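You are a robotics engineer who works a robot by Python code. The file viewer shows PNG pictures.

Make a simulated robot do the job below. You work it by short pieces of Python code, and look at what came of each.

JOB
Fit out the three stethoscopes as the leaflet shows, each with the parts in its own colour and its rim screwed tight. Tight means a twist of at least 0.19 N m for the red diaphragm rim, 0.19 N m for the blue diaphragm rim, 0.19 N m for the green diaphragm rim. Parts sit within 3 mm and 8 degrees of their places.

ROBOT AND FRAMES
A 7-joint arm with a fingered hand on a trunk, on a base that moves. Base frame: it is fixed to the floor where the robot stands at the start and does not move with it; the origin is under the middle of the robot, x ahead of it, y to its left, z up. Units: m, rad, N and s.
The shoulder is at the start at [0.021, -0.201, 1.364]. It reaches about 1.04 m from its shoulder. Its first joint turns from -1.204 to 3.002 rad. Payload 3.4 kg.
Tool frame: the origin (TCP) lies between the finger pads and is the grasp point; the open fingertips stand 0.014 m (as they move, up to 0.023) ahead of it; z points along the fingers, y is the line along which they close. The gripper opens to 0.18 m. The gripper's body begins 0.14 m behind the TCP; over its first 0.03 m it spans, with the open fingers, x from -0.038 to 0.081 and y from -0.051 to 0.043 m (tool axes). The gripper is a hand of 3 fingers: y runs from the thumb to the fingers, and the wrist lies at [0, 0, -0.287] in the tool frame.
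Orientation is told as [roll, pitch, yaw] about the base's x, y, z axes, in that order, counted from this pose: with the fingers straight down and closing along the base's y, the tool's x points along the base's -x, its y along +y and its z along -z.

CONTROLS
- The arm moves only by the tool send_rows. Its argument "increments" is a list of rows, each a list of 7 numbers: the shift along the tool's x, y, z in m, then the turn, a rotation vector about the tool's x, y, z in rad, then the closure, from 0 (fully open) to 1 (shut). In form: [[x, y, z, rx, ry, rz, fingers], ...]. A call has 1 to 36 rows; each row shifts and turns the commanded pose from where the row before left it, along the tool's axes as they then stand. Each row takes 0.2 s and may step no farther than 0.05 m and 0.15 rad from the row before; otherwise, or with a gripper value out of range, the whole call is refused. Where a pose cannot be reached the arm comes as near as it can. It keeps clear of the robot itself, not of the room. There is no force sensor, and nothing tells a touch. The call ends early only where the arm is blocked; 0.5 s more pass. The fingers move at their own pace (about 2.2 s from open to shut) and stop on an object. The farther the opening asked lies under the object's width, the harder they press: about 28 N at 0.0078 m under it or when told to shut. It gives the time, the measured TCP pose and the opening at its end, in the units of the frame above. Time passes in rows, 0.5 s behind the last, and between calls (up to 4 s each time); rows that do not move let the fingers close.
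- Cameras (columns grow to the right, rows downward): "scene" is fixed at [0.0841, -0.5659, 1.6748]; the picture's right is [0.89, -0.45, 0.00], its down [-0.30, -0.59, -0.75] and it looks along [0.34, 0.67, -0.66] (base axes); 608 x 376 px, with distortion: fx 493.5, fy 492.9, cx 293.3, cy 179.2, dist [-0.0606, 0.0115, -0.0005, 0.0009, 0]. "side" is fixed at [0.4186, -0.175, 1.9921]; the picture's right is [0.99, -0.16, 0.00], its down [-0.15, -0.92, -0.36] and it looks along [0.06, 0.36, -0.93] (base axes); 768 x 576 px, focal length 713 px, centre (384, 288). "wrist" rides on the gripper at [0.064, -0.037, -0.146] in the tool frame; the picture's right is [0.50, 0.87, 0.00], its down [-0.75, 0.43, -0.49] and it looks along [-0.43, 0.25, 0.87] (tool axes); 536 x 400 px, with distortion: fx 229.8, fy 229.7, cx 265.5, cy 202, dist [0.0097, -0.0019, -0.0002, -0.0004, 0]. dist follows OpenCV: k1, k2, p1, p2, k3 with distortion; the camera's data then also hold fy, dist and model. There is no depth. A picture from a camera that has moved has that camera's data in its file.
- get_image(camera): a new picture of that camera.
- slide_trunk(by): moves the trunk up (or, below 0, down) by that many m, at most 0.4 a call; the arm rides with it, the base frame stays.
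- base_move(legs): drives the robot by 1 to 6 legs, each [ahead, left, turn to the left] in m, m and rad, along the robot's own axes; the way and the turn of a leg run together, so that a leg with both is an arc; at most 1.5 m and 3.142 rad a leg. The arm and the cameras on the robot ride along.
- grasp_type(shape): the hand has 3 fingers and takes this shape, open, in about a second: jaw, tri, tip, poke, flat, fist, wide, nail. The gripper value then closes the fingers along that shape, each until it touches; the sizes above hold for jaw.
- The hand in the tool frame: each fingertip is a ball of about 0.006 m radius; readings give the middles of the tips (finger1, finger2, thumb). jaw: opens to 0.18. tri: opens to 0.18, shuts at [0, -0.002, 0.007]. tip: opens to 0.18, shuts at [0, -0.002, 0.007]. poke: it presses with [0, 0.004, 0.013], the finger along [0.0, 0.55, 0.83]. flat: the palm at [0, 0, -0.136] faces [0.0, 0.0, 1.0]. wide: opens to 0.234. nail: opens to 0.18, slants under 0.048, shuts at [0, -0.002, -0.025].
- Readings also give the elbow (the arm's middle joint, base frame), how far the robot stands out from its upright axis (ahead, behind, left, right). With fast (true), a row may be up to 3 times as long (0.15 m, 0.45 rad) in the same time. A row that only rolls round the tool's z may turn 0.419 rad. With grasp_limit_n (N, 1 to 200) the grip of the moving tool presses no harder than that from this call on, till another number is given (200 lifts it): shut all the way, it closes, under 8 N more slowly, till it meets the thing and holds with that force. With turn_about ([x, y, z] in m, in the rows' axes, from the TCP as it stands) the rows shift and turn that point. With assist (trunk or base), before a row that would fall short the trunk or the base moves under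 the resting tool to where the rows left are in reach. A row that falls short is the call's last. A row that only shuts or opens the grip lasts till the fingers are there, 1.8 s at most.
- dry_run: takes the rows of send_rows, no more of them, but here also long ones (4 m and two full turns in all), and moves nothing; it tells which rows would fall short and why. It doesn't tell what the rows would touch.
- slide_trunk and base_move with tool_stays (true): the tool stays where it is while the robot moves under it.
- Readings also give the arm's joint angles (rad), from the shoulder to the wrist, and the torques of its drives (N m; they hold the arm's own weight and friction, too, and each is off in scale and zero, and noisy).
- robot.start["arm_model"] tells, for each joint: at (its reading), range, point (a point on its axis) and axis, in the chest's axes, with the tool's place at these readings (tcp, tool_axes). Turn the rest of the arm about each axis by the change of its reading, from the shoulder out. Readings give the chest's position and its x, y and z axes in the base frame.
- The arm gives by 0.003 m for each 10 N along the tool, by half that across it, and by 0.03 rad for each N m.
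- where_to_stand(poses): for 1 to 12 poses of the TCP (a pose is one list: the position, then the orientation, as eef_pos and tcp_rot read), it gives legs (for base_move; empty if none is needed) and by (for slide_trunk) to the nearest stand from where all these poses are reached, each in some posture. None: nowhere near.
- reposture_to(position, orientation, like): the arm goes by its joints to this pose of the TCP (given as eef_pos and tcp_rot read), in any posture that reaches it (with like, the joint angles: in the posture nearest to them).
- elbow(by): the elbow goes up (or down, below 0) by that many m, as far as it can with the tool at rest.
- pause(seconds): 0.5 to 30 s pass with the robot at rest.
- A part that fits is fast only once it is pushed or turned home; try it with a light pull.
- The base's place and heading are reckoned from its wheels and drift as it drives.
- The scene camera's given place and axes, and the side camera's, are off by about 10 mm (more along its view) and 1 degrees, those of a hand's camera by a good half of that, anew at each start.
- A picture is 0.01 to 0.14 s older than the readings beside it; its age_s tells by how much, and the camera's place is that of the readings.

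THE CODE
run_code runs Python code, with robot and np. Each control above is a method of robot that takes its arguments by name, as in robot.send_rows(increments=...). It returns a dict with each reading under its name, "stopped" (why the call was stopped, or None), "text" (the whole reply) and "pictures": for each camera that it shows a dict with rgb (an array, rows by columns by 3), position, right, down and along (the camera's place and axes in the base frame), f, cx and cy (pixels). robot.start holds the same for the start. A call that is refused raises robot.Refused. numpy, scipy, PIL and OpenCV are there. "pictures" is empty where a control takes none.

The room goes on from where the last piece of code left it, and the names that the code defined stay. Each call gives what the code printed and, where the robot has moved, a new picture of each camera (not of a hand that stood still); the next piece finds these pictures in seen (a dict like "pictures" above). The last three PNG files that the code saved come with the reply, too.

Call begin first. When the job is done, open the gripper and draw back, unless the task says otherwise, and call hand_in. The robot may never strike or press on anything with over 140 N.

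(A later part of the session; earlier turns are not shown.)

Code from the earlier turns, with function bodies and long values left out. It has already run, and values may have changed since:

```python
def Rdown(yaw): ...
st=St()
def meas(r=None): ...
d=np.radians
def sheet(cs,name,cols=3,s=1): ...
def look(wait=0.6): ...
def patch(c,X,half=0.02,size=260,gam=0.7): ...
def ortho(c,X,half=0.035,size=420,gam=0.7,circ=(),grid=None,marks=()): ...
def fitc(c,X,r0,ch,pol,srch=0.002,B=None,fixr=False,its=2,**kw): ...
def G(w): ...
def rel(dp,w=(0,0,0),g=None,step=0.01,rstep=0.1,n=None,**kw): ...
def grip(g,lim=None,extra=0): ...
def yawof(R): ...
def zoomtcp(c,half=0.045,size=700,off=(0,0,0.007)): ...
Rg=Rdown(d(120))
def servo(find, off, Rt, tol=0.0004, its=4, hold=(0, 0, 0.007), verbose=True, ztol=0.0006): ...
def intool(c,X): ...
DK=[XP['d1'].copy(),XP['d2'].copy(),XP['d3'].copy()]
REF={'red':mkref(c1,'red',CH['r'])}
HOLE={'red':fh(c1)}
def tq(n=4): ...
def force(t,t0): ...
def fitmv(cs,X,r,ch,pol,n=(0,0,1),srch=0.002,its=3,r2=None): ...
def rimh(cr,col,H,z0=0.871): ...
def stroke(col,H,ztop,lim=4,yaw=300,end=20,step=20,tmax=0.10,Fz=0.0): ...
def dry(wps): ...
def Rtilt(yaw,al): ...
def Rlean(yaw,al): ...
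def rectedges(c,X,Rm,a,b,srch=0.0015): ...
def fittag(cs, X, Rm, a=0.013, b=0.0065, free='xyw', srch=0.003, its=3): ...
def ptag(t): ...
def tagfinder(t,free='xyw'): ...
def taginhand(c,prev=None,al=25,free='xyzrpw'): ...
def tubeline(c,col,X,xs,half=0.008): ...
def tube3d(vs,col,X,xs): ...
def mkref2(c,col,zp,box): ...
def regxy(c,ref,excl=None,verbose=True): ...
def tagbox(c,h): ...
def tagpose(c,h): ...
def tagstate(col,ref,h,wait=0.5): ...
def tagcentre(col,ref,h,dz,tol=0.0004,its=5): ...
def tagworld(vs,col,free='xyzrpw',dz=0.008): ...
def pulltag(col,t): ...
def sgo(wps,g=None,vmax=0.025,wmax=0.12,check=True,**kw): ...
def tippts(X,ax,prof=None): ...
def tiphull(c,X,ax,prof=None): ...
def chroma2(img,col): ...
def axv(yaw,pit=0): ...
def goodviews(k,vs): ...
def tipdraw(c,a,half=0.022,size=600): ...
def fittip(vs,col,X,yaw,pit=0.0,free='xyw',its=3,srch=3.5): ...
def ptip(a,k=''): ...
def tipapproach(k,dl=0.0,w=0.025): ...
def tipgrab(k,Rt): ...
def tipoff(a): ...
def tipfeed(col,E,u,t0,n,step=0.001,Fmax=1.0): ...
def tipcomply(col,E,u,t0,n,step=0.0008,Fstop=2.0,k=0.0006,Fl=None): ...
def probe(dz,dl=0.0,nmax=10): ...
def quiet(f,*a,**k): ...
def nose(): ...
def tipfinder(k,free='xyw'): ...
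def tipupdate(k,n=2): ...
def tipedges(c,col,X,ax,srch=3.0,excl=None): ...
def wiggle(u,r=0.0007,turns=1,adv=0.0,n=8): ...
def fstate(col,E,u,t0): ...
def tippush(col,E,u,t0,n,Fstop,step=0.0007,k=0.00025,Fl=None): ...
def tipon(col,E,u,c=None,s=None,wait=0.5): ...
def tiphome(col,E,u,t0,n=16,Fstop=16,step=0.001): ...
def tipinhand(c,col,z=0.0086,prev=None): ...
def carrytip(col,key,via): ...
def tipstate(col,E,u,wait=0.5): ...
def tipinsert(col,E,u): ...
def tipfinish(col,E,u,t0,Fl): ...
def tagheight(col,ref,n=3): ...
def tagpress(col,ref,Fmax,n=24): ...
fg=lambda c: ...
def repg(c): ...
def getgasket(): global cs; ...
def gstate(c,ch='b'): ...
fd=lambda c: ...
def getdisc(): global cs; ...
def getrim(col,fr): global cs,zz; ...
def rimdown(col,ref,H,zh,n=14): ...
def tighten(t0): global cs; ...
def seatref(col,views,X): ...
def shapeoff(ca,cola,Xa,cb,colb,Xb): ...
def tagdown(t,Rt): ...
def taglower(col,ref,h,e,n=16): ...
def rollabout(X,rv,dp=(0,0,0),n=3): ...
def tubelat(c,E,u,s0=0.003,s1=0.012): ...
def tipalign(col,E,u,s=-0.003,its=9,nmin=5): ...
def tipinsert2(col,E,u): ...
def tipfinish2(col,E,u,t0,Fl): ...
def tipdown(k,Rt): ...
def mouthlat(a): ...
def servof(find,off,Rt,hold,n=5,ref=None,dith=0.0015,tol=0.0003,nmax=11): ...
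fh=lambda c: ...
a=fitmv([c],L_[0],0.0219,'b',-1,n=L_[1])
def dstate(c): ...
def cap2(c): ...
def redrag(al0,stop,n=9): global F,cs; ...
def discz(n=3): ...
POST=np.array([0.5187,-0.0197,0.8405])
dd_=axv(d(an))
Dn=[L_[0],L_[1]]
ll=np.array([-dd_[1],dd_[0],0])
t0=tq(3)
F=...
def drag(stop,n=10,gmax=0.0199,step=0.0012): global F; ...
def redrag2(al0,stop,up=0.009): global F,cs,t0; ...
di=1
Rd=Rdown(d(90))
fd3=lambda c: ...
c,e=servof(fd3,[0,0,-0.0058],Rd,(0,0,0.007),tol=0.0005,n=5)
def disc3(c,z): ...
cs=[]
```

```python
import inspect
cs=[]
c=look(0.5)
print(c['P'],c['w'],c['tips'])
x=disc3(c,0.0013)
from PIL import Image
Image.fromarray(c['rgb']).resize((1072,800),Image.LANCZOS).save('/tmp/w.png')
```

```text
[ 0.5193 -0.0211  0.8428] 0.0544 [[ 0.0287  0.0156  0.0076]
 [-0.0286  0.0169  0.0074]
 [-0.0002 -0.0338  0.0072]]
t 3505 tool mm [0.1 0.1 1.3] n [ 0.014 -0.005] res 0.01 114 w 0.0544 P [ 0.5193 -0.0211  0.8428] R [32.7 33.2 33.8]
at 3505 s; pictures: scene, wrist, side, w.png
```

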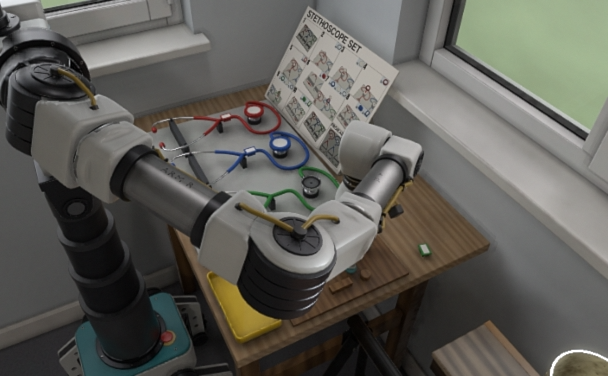

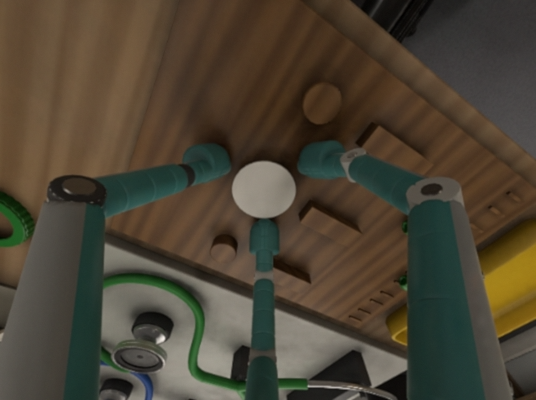

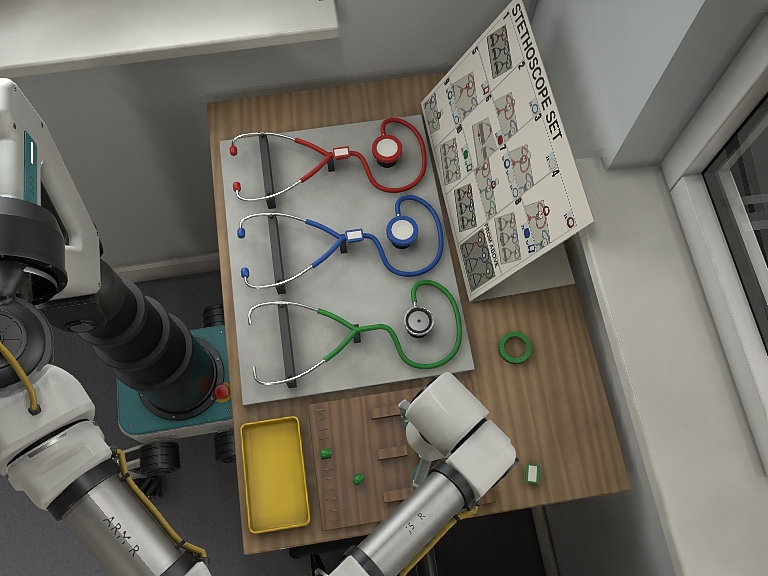

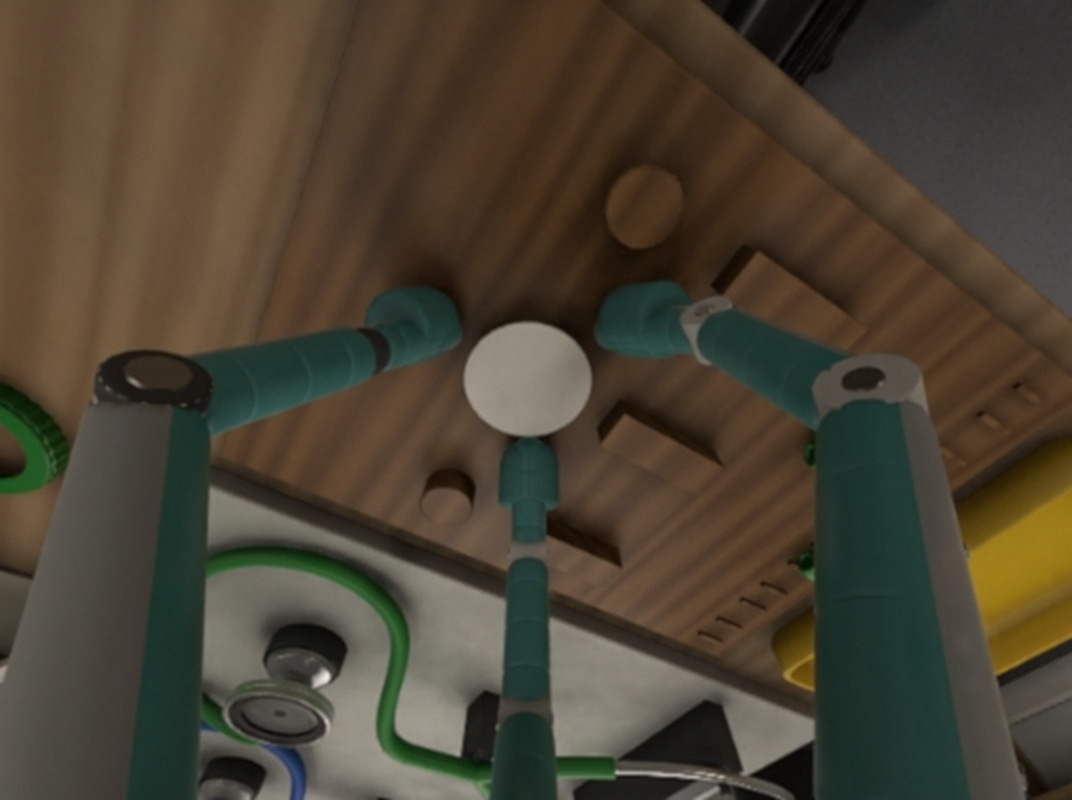

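```python
grip(G(0.044),lim=1,extra=2)
c=look(0.5);x=disc3(c,0.0013)
grip(G(0.0395),lim=1,extra=3)
c=look(0.5);x=disc3(c,0.0013)
Image.fromarray(c['rgb'][100:280,160:380]).resize((1100,900),Image.LANCZOS).save('/tmp/w.png')
```

```text
t 3506 tool mm [0.1 0.  1.3] n [ 0.014 -0.005] res 0.00 104 w 0.045 P [ 0.5193 -0.0211  0.8428] R [28.4 29.8 28.8]
t 3508 tool mm [-0.2  1.1  0.1] n [ 0.008 -0.066] res 0.00 83 w 0.0383 P [ 0.5193 -0.0212  0.8427] R [24.  24.2 24.9]
at 3508 s; pictures: scene, wrist, side, w.png
```

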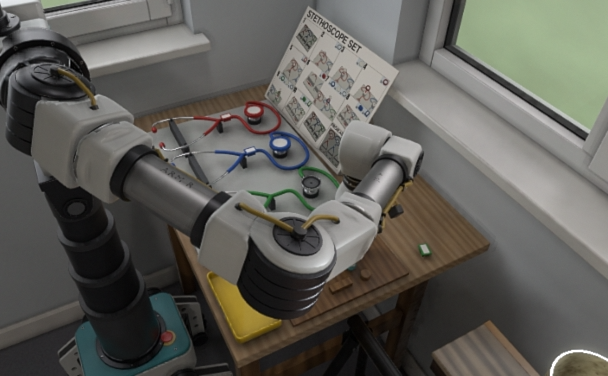

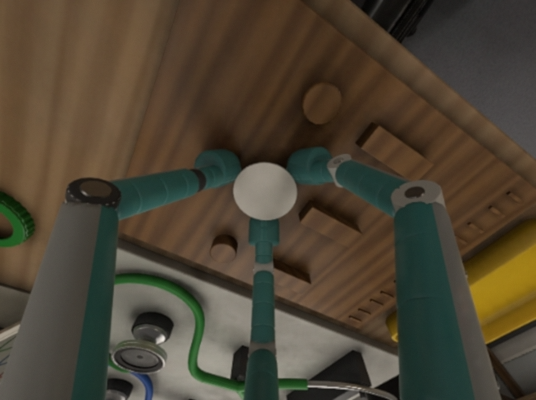

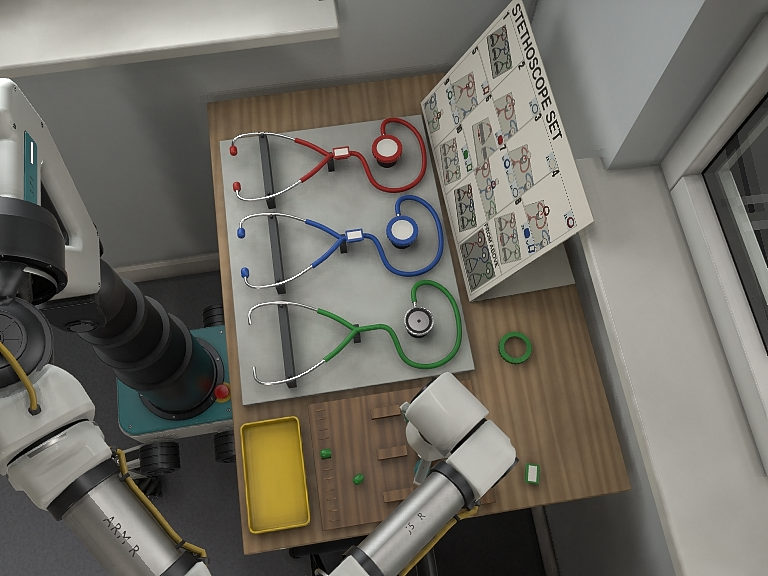

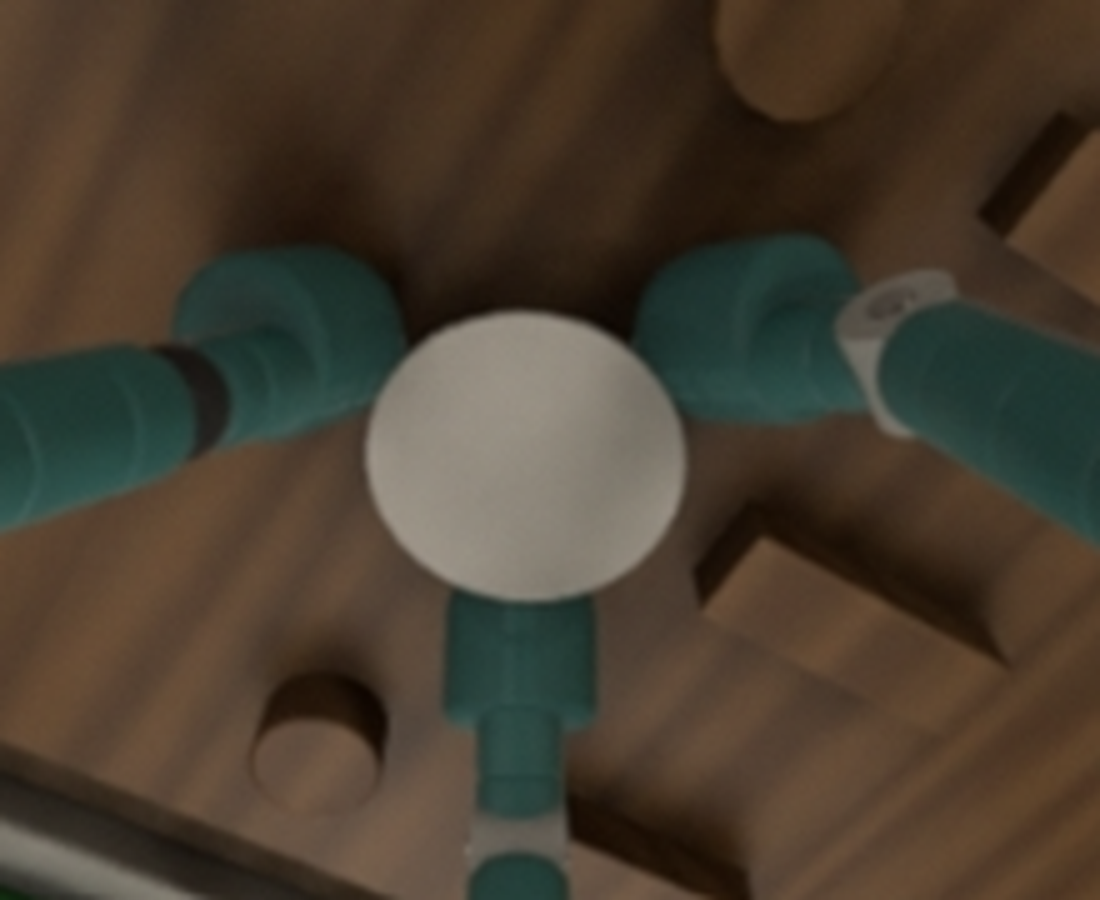

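```python
rel([0,0,0.003],step=0.001)
c=look(0.5);x=disc3(c,0.0)
rel([0.003,0,0],step=0.003);rel([-0.003,0,0],step=0.003)
c=look(0.5);x=disc3(c,0.0)
rel([0,0.003,0],step=0.003);rel([0,-0.003,0],step=0.003)
c=look(0.5);x=disc3(c,0.0)
c=look(4);x=disc3(c,0.0)
Image.fromarray(c['rgb'][100:280,160:380]).resize((1100,900),Image.LANCZOS).save('/tmp/w.png')
```

```text
t 3509 tool mm [-0.2  1.   0.1] n [ 0.01  -0.068] res 0.00 83 w 0.0383 P [ 0.5194 -0.0217  0.8449] R [24.  24.2 24.9]
t 3511 tool mm [-0.2  1.   0.1] n [ 0.009 -0.066] res 0.01 83 w 0.0383 P [ 0.5194 -0.0211  0.8443] R [24.  24.2 24.9]
t 3513 tool mm [-0.1  1.   0.1] n [ 0.009 -0.067] res 0.01 84 w 0.0383 P [ 0.5194 -0.0216  0.8452] R [24.  24.2 24.9]
t 3517 tool mm [-0.2  1.1  0.1] n [ 0.011 -0.066] res 0.01 83 w 0.0383 P [ 0.5194 -0.0216  0.8452] R [24.  24.2 24.9]
at 3517 s; pictures: scene, wrist, side, w.png
```

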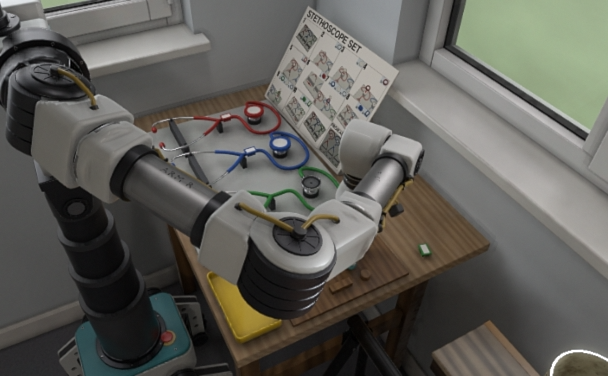

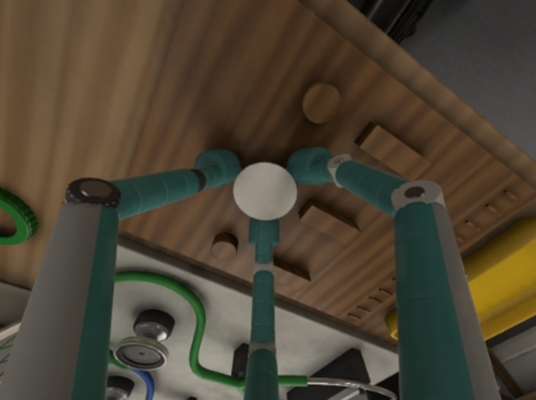

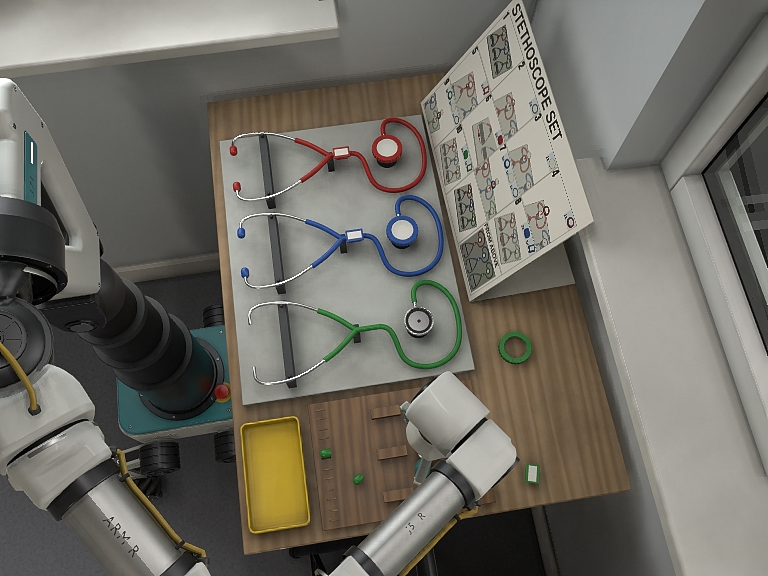

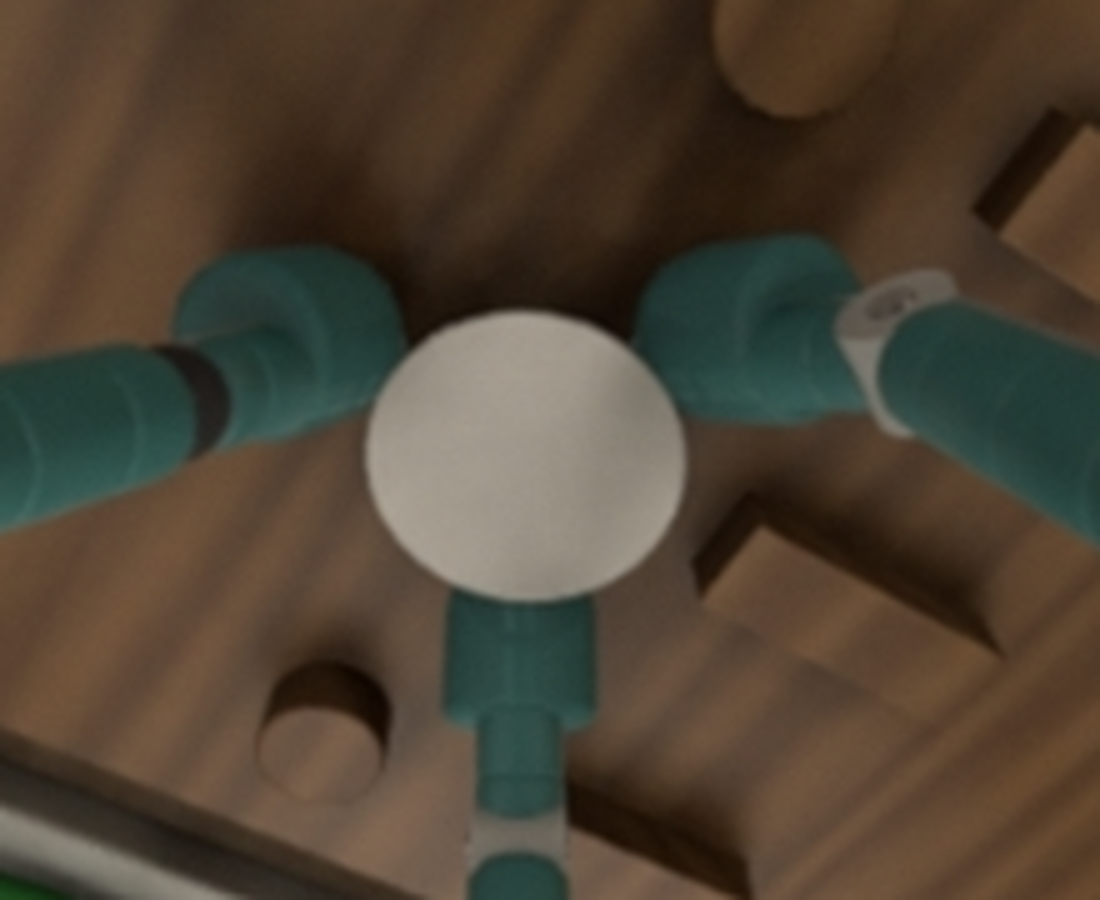

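```python
print(yawof(Rg) if callable(yawof) else '', st.grip)
p,R=meas()
sgo([(np.array([0.5194,-0.021,0.8455]),Rg)],vmax=0.006,wmax=0.04)
c=look(0.5);x=disc3(c,0.0)
```

```text
119.99999999999999 0.7799442896935933
t 3522 tool mm [-0.1  1.  -0.1] n [ 0.013 -0.07 ] res 0.00 85 w 0.0383 P [ 0.5194 -0.0206  0.8457] R [24.  24.2 24.9]
at 3522 s; pictures: scene, wrist, side
```

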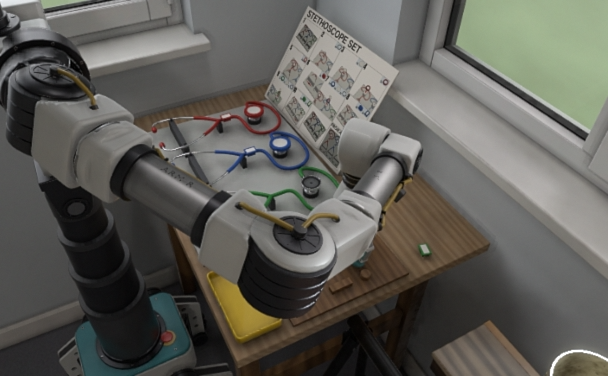

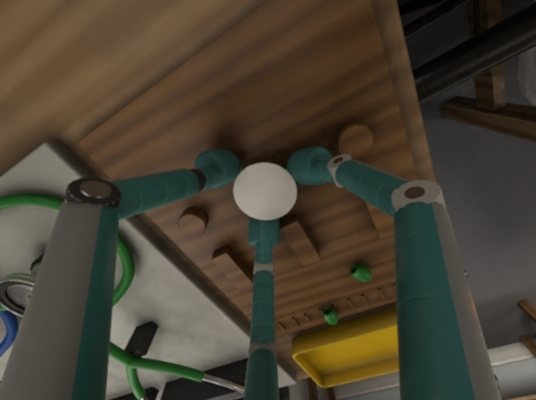

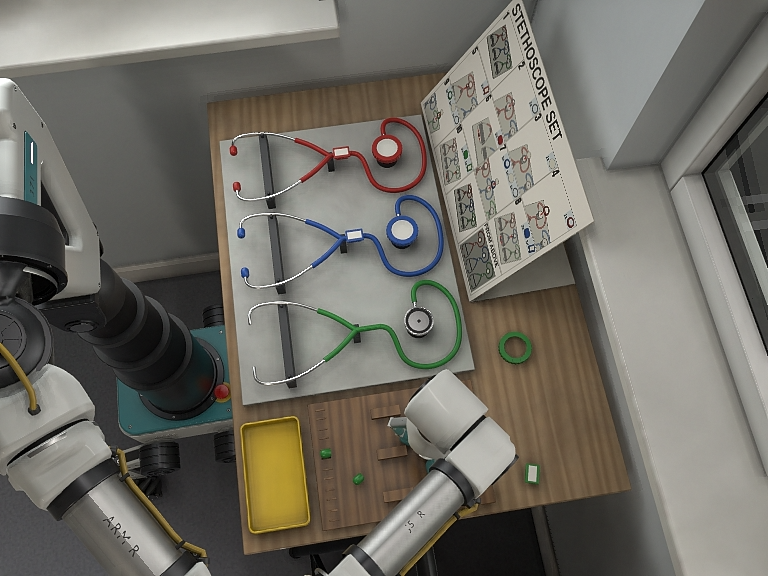

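```python
sgo([(np.array([0.5194,-0.021,0.897]),Rg)],vmax=0.006,wmax=0.04)
c=look(0.5);x=disc3(c,0.0)
H=HOLE['green']
sgo([(np.array([H[0],H[1],0.897]),Rg)],vmax=0.008,wmax=0.04)
c=look(0.5);x=disc3(c,0.0)
Image.fromarray(c['rgb']).resize((1072,800),Image.LANCZOS).save('/tmp/w.png')
```

```text
t 3525 tool mm [-0.2  1.1  0. ] n [ 0.01  -0.053] res 0.00 83 w 0.0383 P [ 0.5195 -0.0223  0.8962] R [24.  24.2 24.9]
t 3534 tool mm [-0.5  1.2  0.8] n [-0.    -0.061] res 0.09 74 w 0.0383 P [0.538  0.1841 0.8974] R [24.  24.2 24.9]
at 3534 s; pictures: scene, wrist, side, w.png
```

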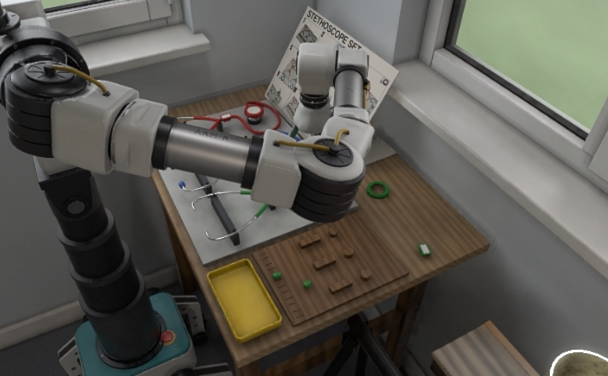

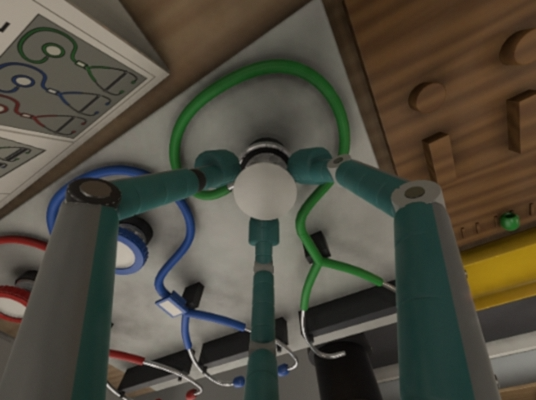

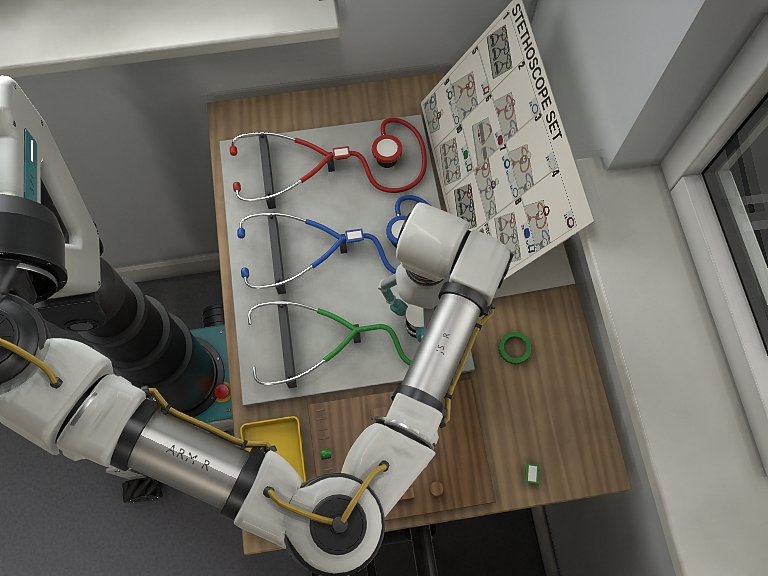

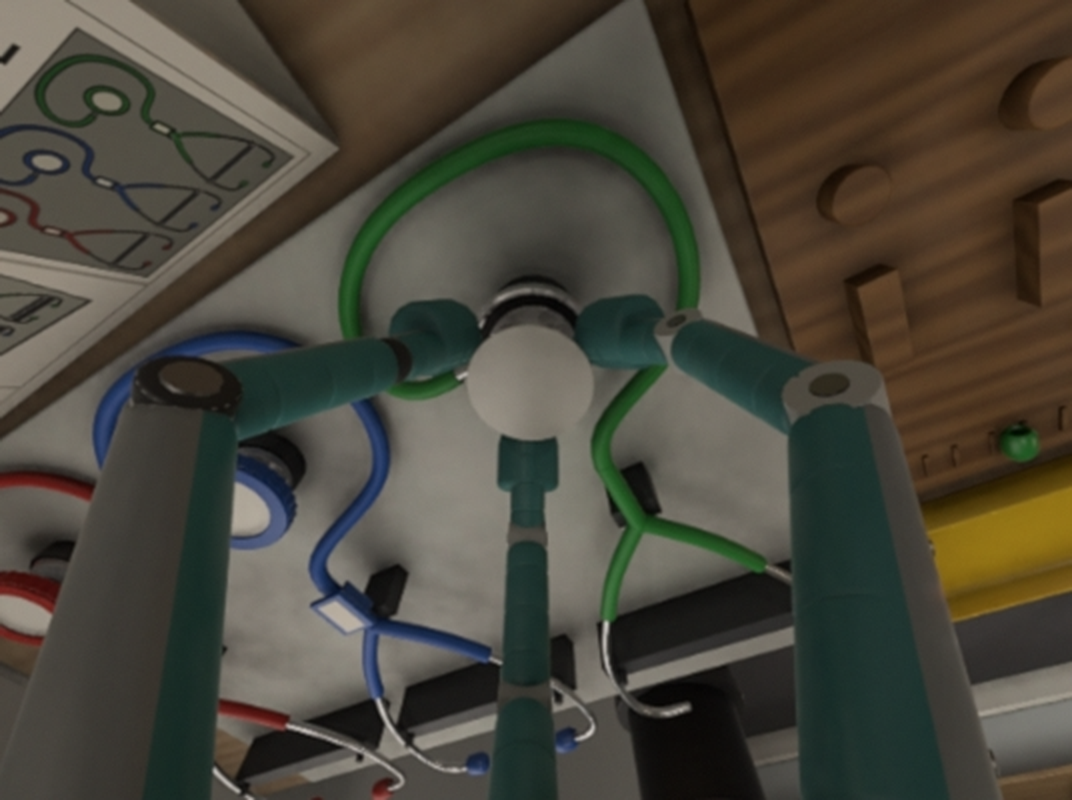

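```python
hold=np.array([-0.0001,0.0006,0.0])
c,e=servof(None,np.array([H[0],H[1],0.888]),Rg,hold,n=3,ref=REF['green'],nmax=5)
t0=tq()
c,e=servof(None,np.array([H[0],H[1],0.8825]),Rg,hold,n=4,ref=REF['green'],dith=0.001,nmax=8)
x=disc3(c,0.0)
Image.fromarray(c['rgb'][100:280,160:380]).resize((1100,900),Image.LANCZOS).save('/tmp/w.png')
```

```text
servof err mm [ 0.58 -1.32 -8.83] rot [-0.0031  0.0012  0.0029] 1
servof err mm [-0.25  0.24 -0.82] rot [-0.0038  0.0011  0.0016] 2
servof err mm [-0.26  0.22 -0.89] rot [-0.0039  0.0012  0.0014] 2
servof err mm [0.01 0.02 0.29] rot [-0.0033  0.0016  0.0017] 3
servof err mm [-0.13 -0.11 -5.27] rot [-0.0034  0.0018  0.0018] 1
servof err mm [ 0.16  0.31 -1.44] rot [-0.0036  0.0013  0.001 ] 2
servof err mm [ 0.34 -0.36 -0.82] rot [-0.0022  0.0019  0.0016] 3
servof err mm [ 0.22  0.09 -0.33] rot [-0.0008  0.0037  0.0017] 4
t 3544 tool mm [-0.5  1.2  0.8] n [ 0.012 -0.093] res 0.10 72 w 0.0388 P [0.5387 0.1815 0.8828] R [24.8 24.2 24.9]
at 3544 s; pictures: scene, wrist, side, w.png
```

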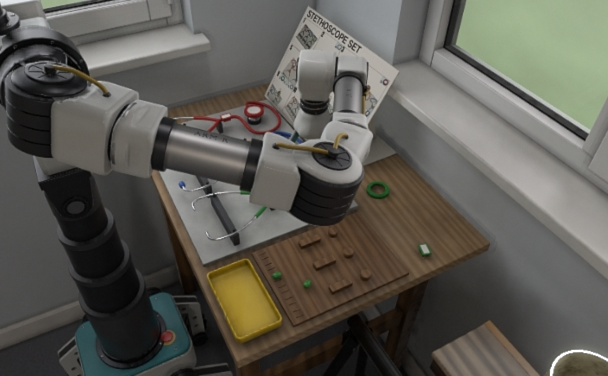

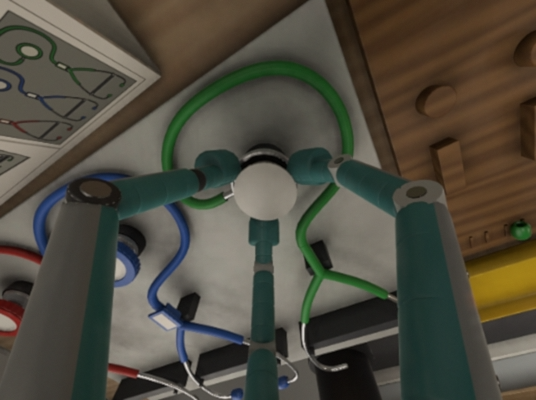

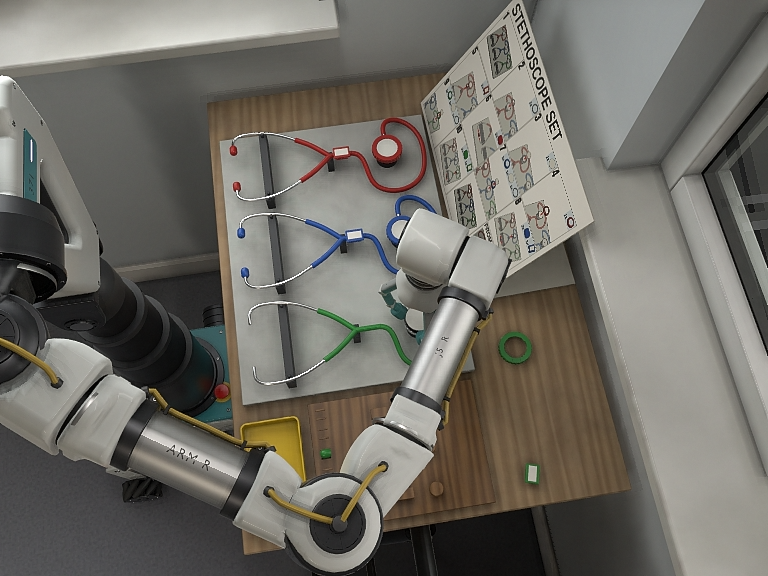

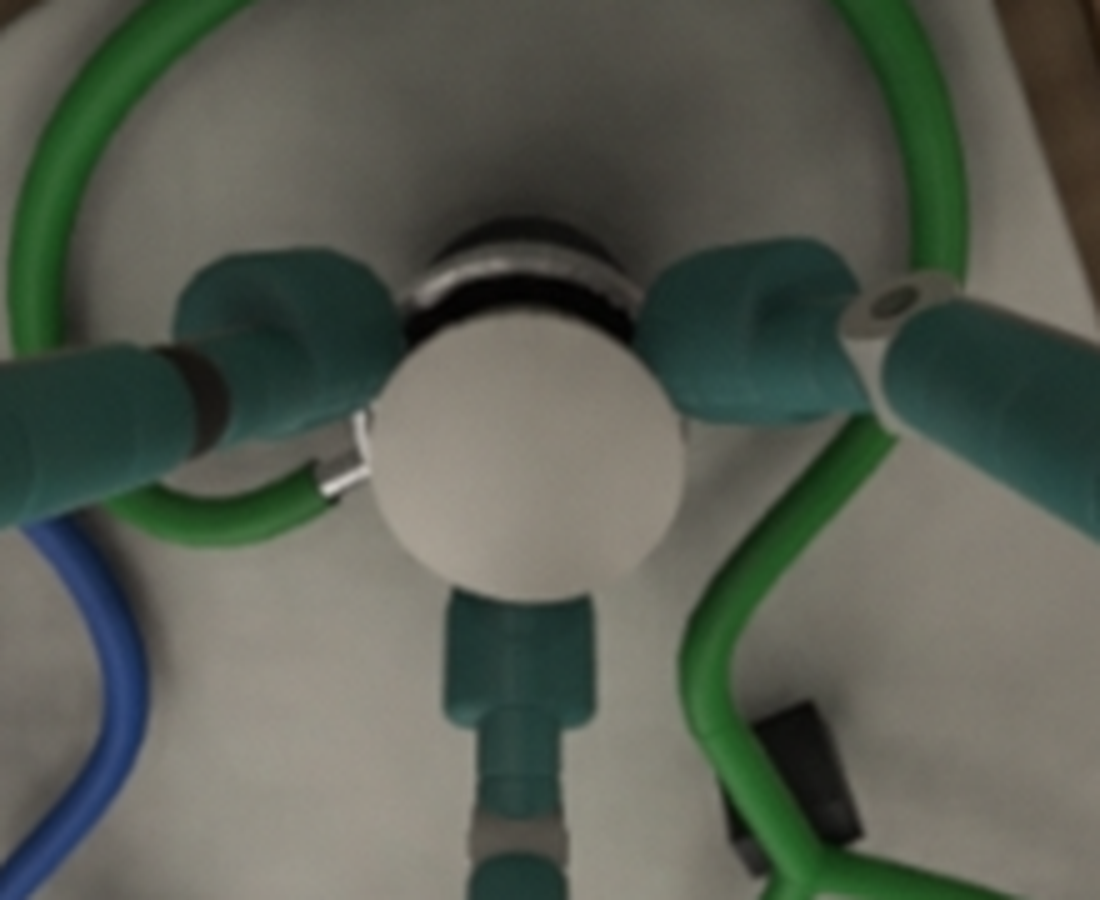

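```python
grip(G(0.0428),lim=1,extra=3)
c=look(0.5)
try: x=disc3(c,0.004)
except Exception as ex: print(ex)
Image.fromarray(c['rgb'][100:280,160:380]).resize((1100,900),Image.LANCZOS).save('/tmp/w.png')
```

```text
t 3546 tool mm [ 0.9 -1.1  6.5] n [0.024 0.107] res 0.10 94 w 0.0443 P [0.5385 0.1827 0.8799] R [28.7 26.9 27.7]
at 3546 s; pictures: scene, wrist, side, w.png
```

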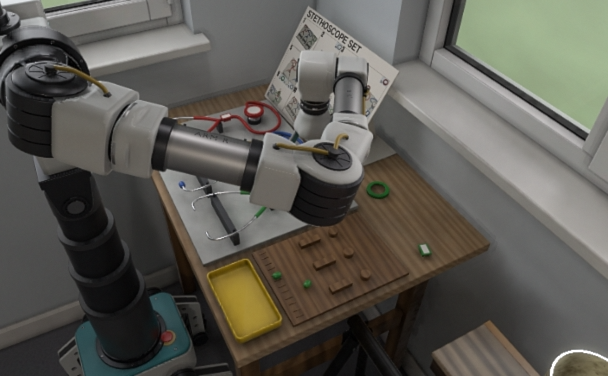

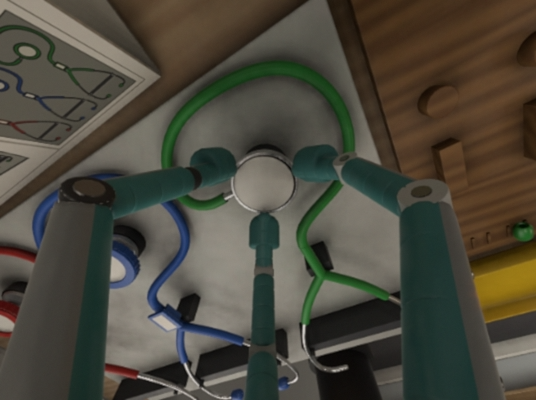

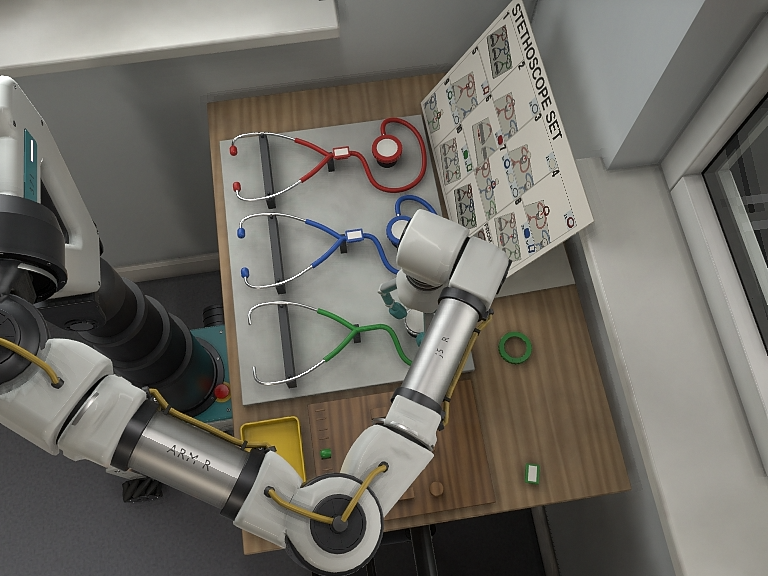

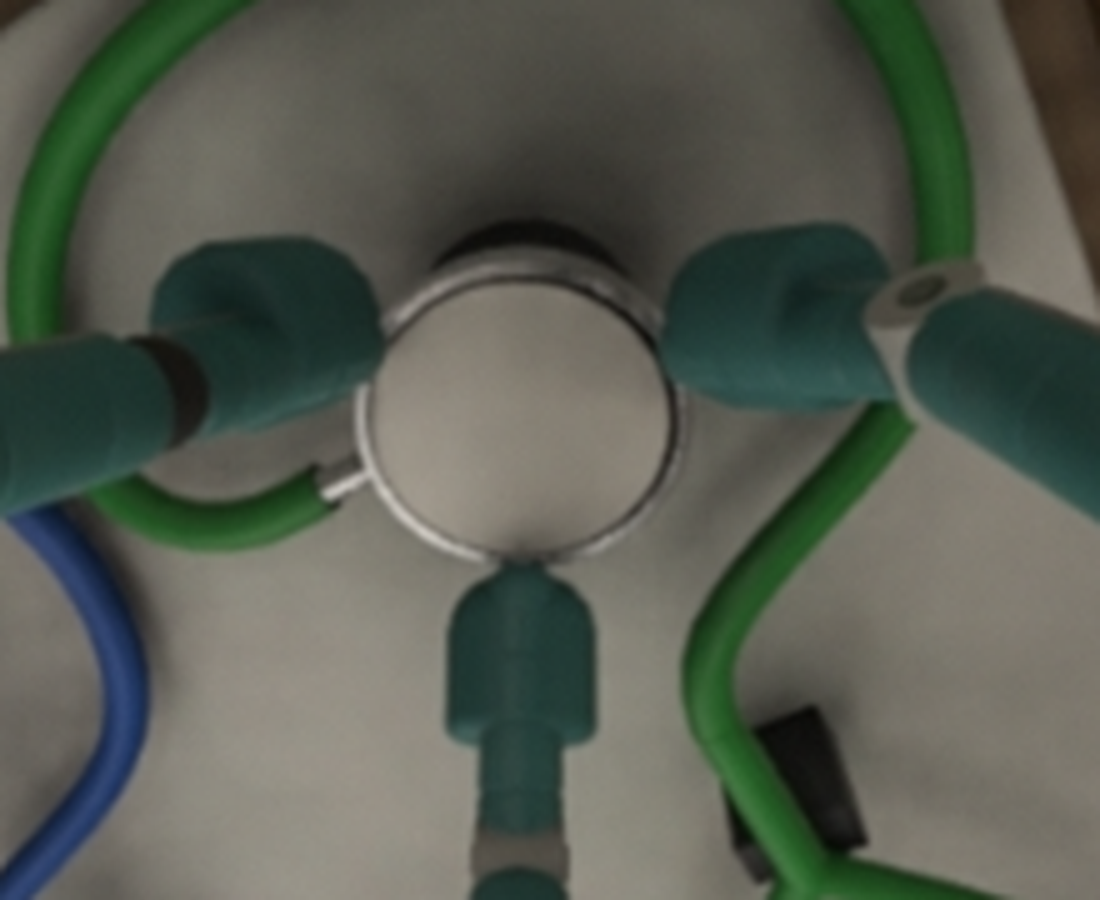

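```python
grip(G(0.06),lim=1,extra=2)
views=[]
sgo([(np.array([H[0],H[1],0.893]),Rg)],vmax=0.01)
for y in (120,210,285,210,120,30):
    sgo([(np.array([H[0],H[1],0.893]),Rdown(y))],wmax=0.14)
    if len(views)<3 or y==30: views.append(look(0.5))
a=fitmv(views,np.array([H[0],H[1],0.8682]),0.0218,'gray',-1,srch=0.001);print(a)
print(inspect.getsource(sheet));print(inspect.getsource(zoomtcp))
```

```text
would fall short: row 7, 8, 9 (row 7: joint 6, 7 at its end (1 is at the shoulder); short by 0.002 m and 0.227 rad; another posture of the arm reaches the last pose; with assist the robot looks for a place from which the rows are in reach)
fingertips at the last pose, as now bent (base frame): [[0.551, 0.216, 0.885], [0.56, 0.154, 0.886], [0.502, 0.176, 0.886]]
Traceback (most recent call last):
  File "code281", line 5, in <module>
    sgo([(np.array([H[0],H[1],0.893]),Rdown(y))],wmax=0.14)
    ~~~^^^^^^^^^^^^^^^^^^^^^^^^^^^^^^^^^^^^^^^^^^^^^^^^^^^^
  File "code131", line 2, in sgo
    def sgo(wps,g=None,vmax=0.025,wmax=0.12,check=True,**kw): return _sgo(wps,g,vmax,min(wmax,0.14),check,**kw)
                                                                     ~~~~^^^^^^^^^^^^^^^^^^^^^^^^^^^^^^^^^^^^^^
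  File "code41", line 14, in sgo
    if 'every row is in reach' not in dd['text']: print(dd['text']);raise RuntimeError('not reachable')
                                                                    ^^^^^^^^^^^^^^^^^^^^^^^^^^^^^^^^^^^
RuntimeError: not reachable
at 3566 s; pictures: scene, wrist, side
```

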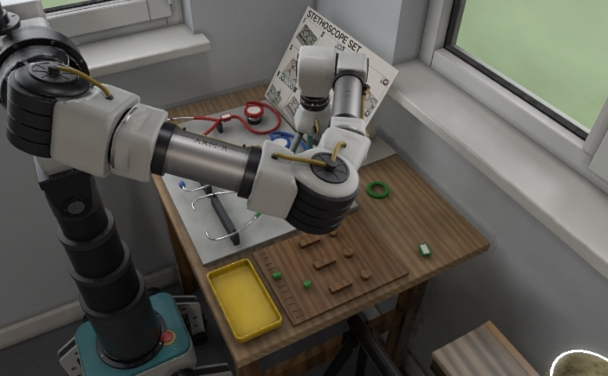

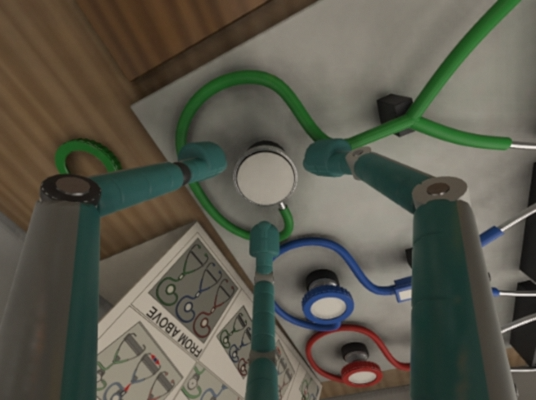

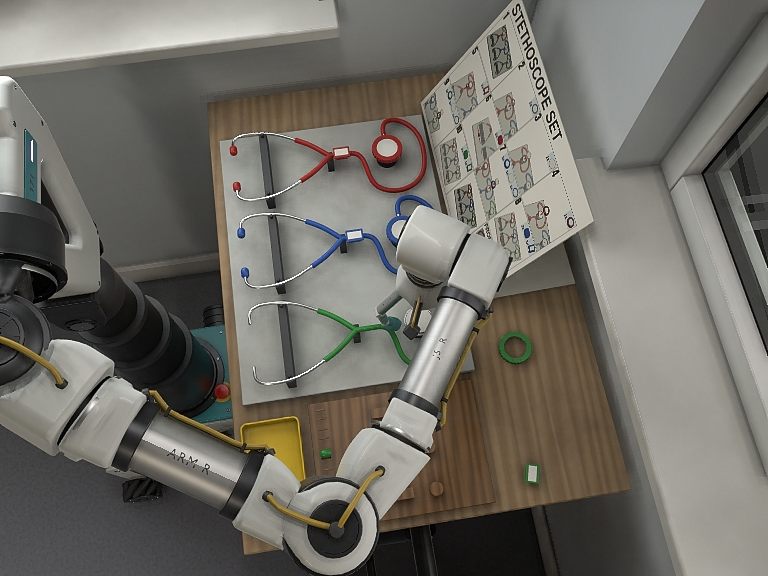

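```python
views=[]
for y in (30,120,210,285):
    sgo([(np.array([H[0],H[1],0.893]),Rdown(d(y)))],wmax=0.14)
    views.append(look(0.5))
a=fitmv(views,np.array([H[0],H[1],0.8682]),0.0218,'gray',-1,srch=0.001);print(a,H)
sheet([patch(v,[H[0],H[1],0.866],0.032,440) for v in views],'a.png',4)
sgo([(np.array([H[0],H[1],0.90]),Rdown(d(180)))],wmax=0.14)
```

```text
(array([0.5383, 0.1825, 0.8681]), array([-0.0142,  0.0173,  0.9997]), np.float64(0.00022054696745261483), 348) [0.5383 0.1814 0.8656]
at 3585 s; pictures: scene, wrist, side, a.png
```

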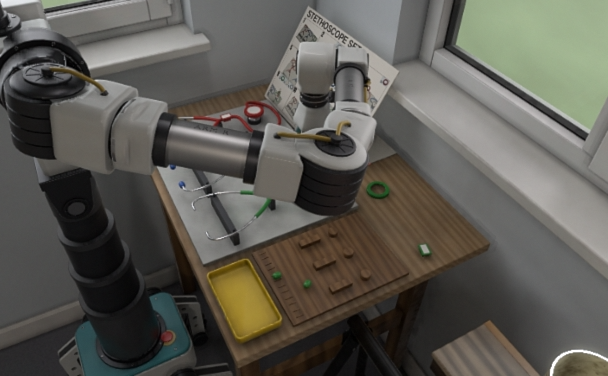

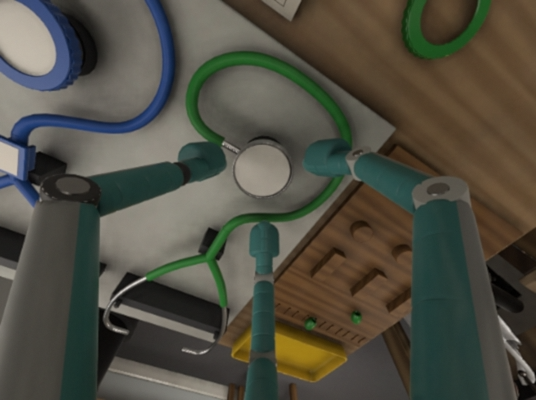

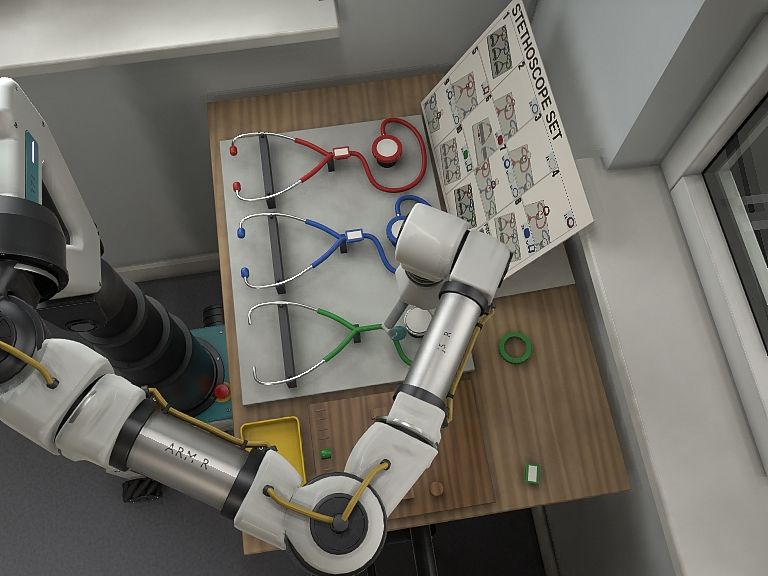

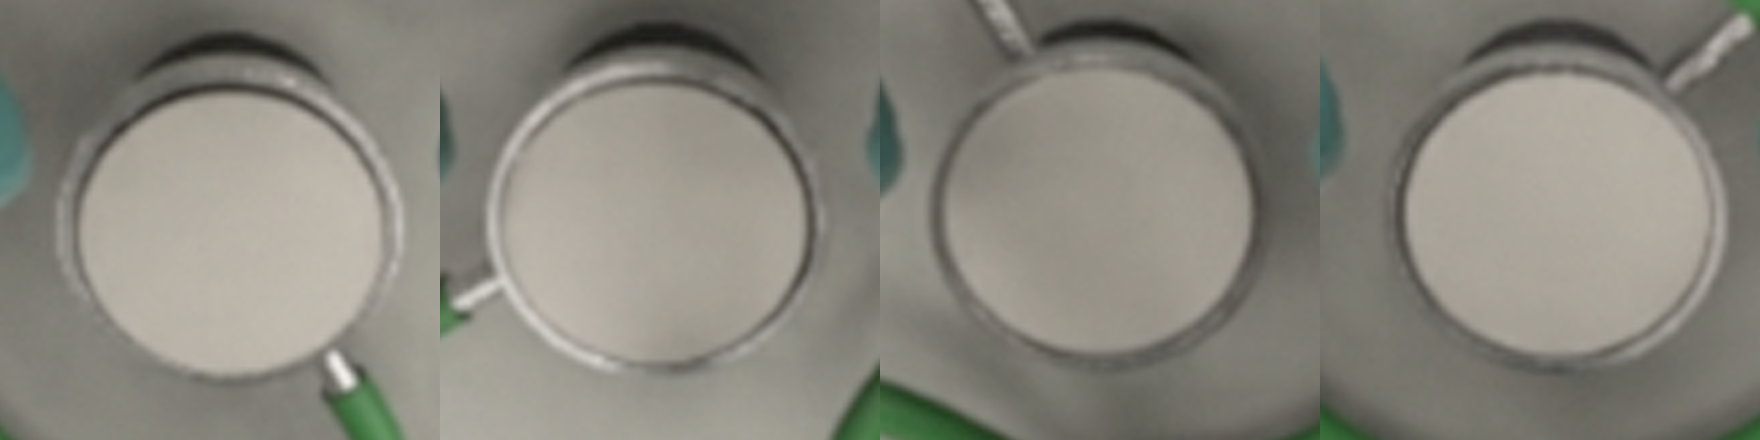

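```python
for v in views:
    a1=fitc(v,np.array([H[0],H[1]+0.0007,0.868]),0.0218,'gray',-1,0.001)
    print(yawof(v['R']).round(0),v['P'],a1[:4])
sheet([ortho(v,[H[0],H[1],0.8682],0.03,440,gam=1.0) for v in views],'a.png',4)
```

```text
30.0 [0.5377 0.1831 0.893 ] (array([0.5382, 0.1843, 0.868 ]), np.float64(0.021951684243067447), np.float64(0.00010197038879430562), 119)
120.0 [0.5388 0.1816 0.8928] (array([0.538 , 0.1823, 0.868 ]), np.float64(0.021592303141745494), np.float64(9.136133835392461e-05), 118)
210.0 [0.5386 0.1803 0.893 ] (array([0.5386, 0.1824, 0.868 ]), np.float64(0.02192044394285391), np.float64(8.316789045325138e-05), 120)
285.0 [0.5381 0.1835 0.8928] (array([0.5396, 0.1834, 0.868 ]), np.float64(0.02180536711084257), np.float64(6.8862659732178e-05), 120)
at 3585 s; pictures: a.png
```

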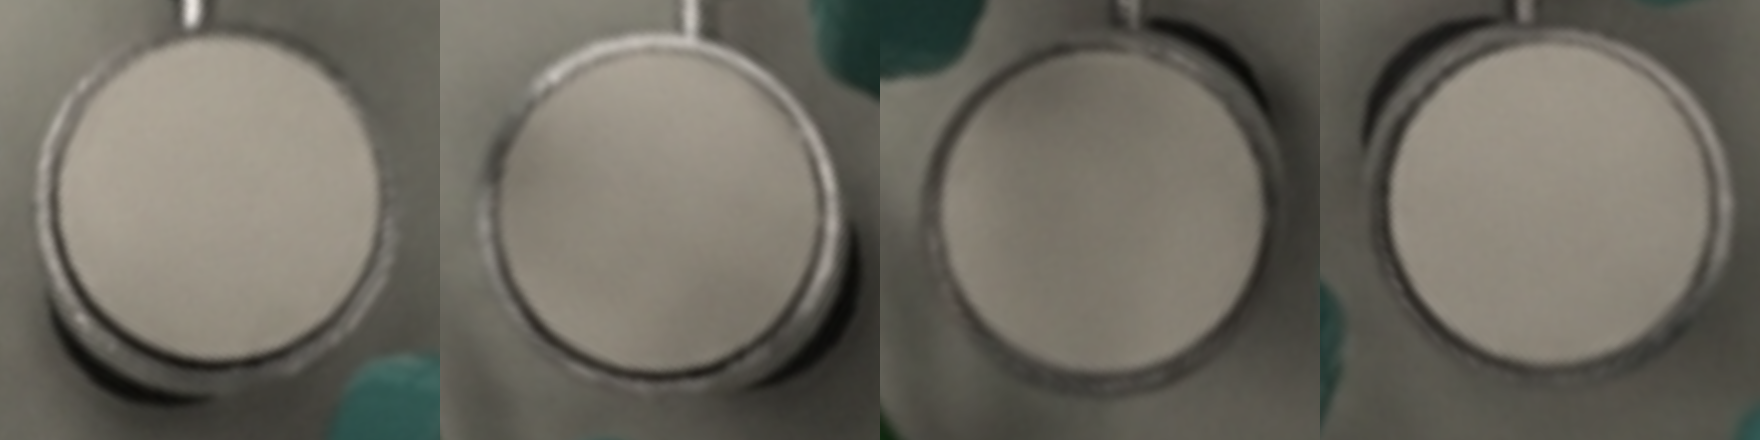

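```python
ns=[]
for v in views:
    a1=fitc(v,np.array([H[0],H[1]+0.0007,0.868]),0.0218,'gray',-1,0.001)
    a=fitmv([v],a1[0],0.0218,'gray',-1,srch=0.001)
    print(yawof(v['R']).round(0),a[0],a[1].round(3),(v['R'].T@a[1]).round(3),round(a[2]*1e3,3));ns.append(a[1])
print(np.mean(ns,0))
```

```text
30.0 [0.5382 0.1842 0.868 ] [-0.003 -0.039  0.999] [ 0.029 -0.03  -0.999] 0.084
120.0 [0.5374 0.1827 0.8665] [0.003 0.003 1.   ] [-0.003 -0.004 -1.   ] 0.004
210.0 [0.5389 0.1828 0.8694] [-0.    -0.015  1.   ] [-0.002  0.012 -1.   ] 0.088
285.0 [0.5398 0.1832 0.8673] [-0.012  0.014  1.   ] [ 0.019 -0.013 -1.   ] 0.008
[-0.003  -0.009   0.9997]
at 3585 s; pictures: none, as the robot has not moved
```

```python
grip(G(0.054),lim=1,extra=1)
Rn=Rdown(d(180))
sgo([(np.array([H[0],H[1],0.888]),Rn)],vmax=0.01)
c,e=servof(None,np.array([H[0],H[1],0.8818]),Rn,(0,0,0),n=3,ref=REF['green'],dith=0.001,nmax=7)
def dstate(c):
    a1=fitc(c,np.array([H[0],H[1]+0.0007,0.868]),0.0218,'gray',-1,0.0015);a=fitmv([c],a1[0],0.0218,'gray',-1,srch=0.001)
    print('disc tool',(intool(c,a1[0])*1e3).round(2),round(a1[1],5),'n',a[1].round(3),'P',c['P'],'tips',(np.linalg.norm(c['tips'][:,:2],axis=1)*1e3).round(1))
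c0=look(0.5);dstate(c0)
grip(G(0.038),lim=1,extra=2);c1=look(0.5);dstate(c1)
grip(G(0.054),lim=1,extra=2);c2=look(0.5);dstate(c2)
sheet([ortho(v,[H[0],H[1],0.8682],0.035,560,gam=0.9) for v in (c0,c1,c2)],'a.png',3)
```

```text
servof err mm [-0.68  0.87 -8.1 ] rot [0.0005 0.0034 0.0518] 1
servof err mm [-0.5  -0.49 -3.24] rot [ 0.0012 -0.0055  0.0105] 2
servof err mm [ 0.5  -0.38  5.98] rot [ 0.0037  0.0004 -0.0256] 3
servof err mm [-0.12  6.12 -4.56] rot [ 0.0004 -0.0001 -0.0655] 4
servof err mm [-0.3  -5.15 -0.19] rot [-0.0003 -0.0015  0.0896] 5
servof err mm [ 1.92  5.1  -1.05] rot [-0.0019  0.0004 -0.0917] 6
servof err mm [ 0.14 -0.41  0.64] rot [-0.0035 -0.0023  0.0007] 7
disc tool [-0.71  6.89  9.93] 0.02202 n [-0.001 -0.006  1.   ] P [0.5402 0.1888 0.8779] tips [33.9 33.5 32.6]
disc tool [-0.82  6.69  9.93] 0.02201 n [-0.003 -0.007  1.   ] P [0.5403 0.1886 0.8779] tips [32.8 32.8 28.5]
disc tool [-0.75  6.94  9.93] 0.022 n [-0.001 -0.006  1.   ] P [0.5403 0.1888 0.8779] tips [33.8 32.4 32.2]
at 3606 s; pictures: scene, wrist, side, a.png
```

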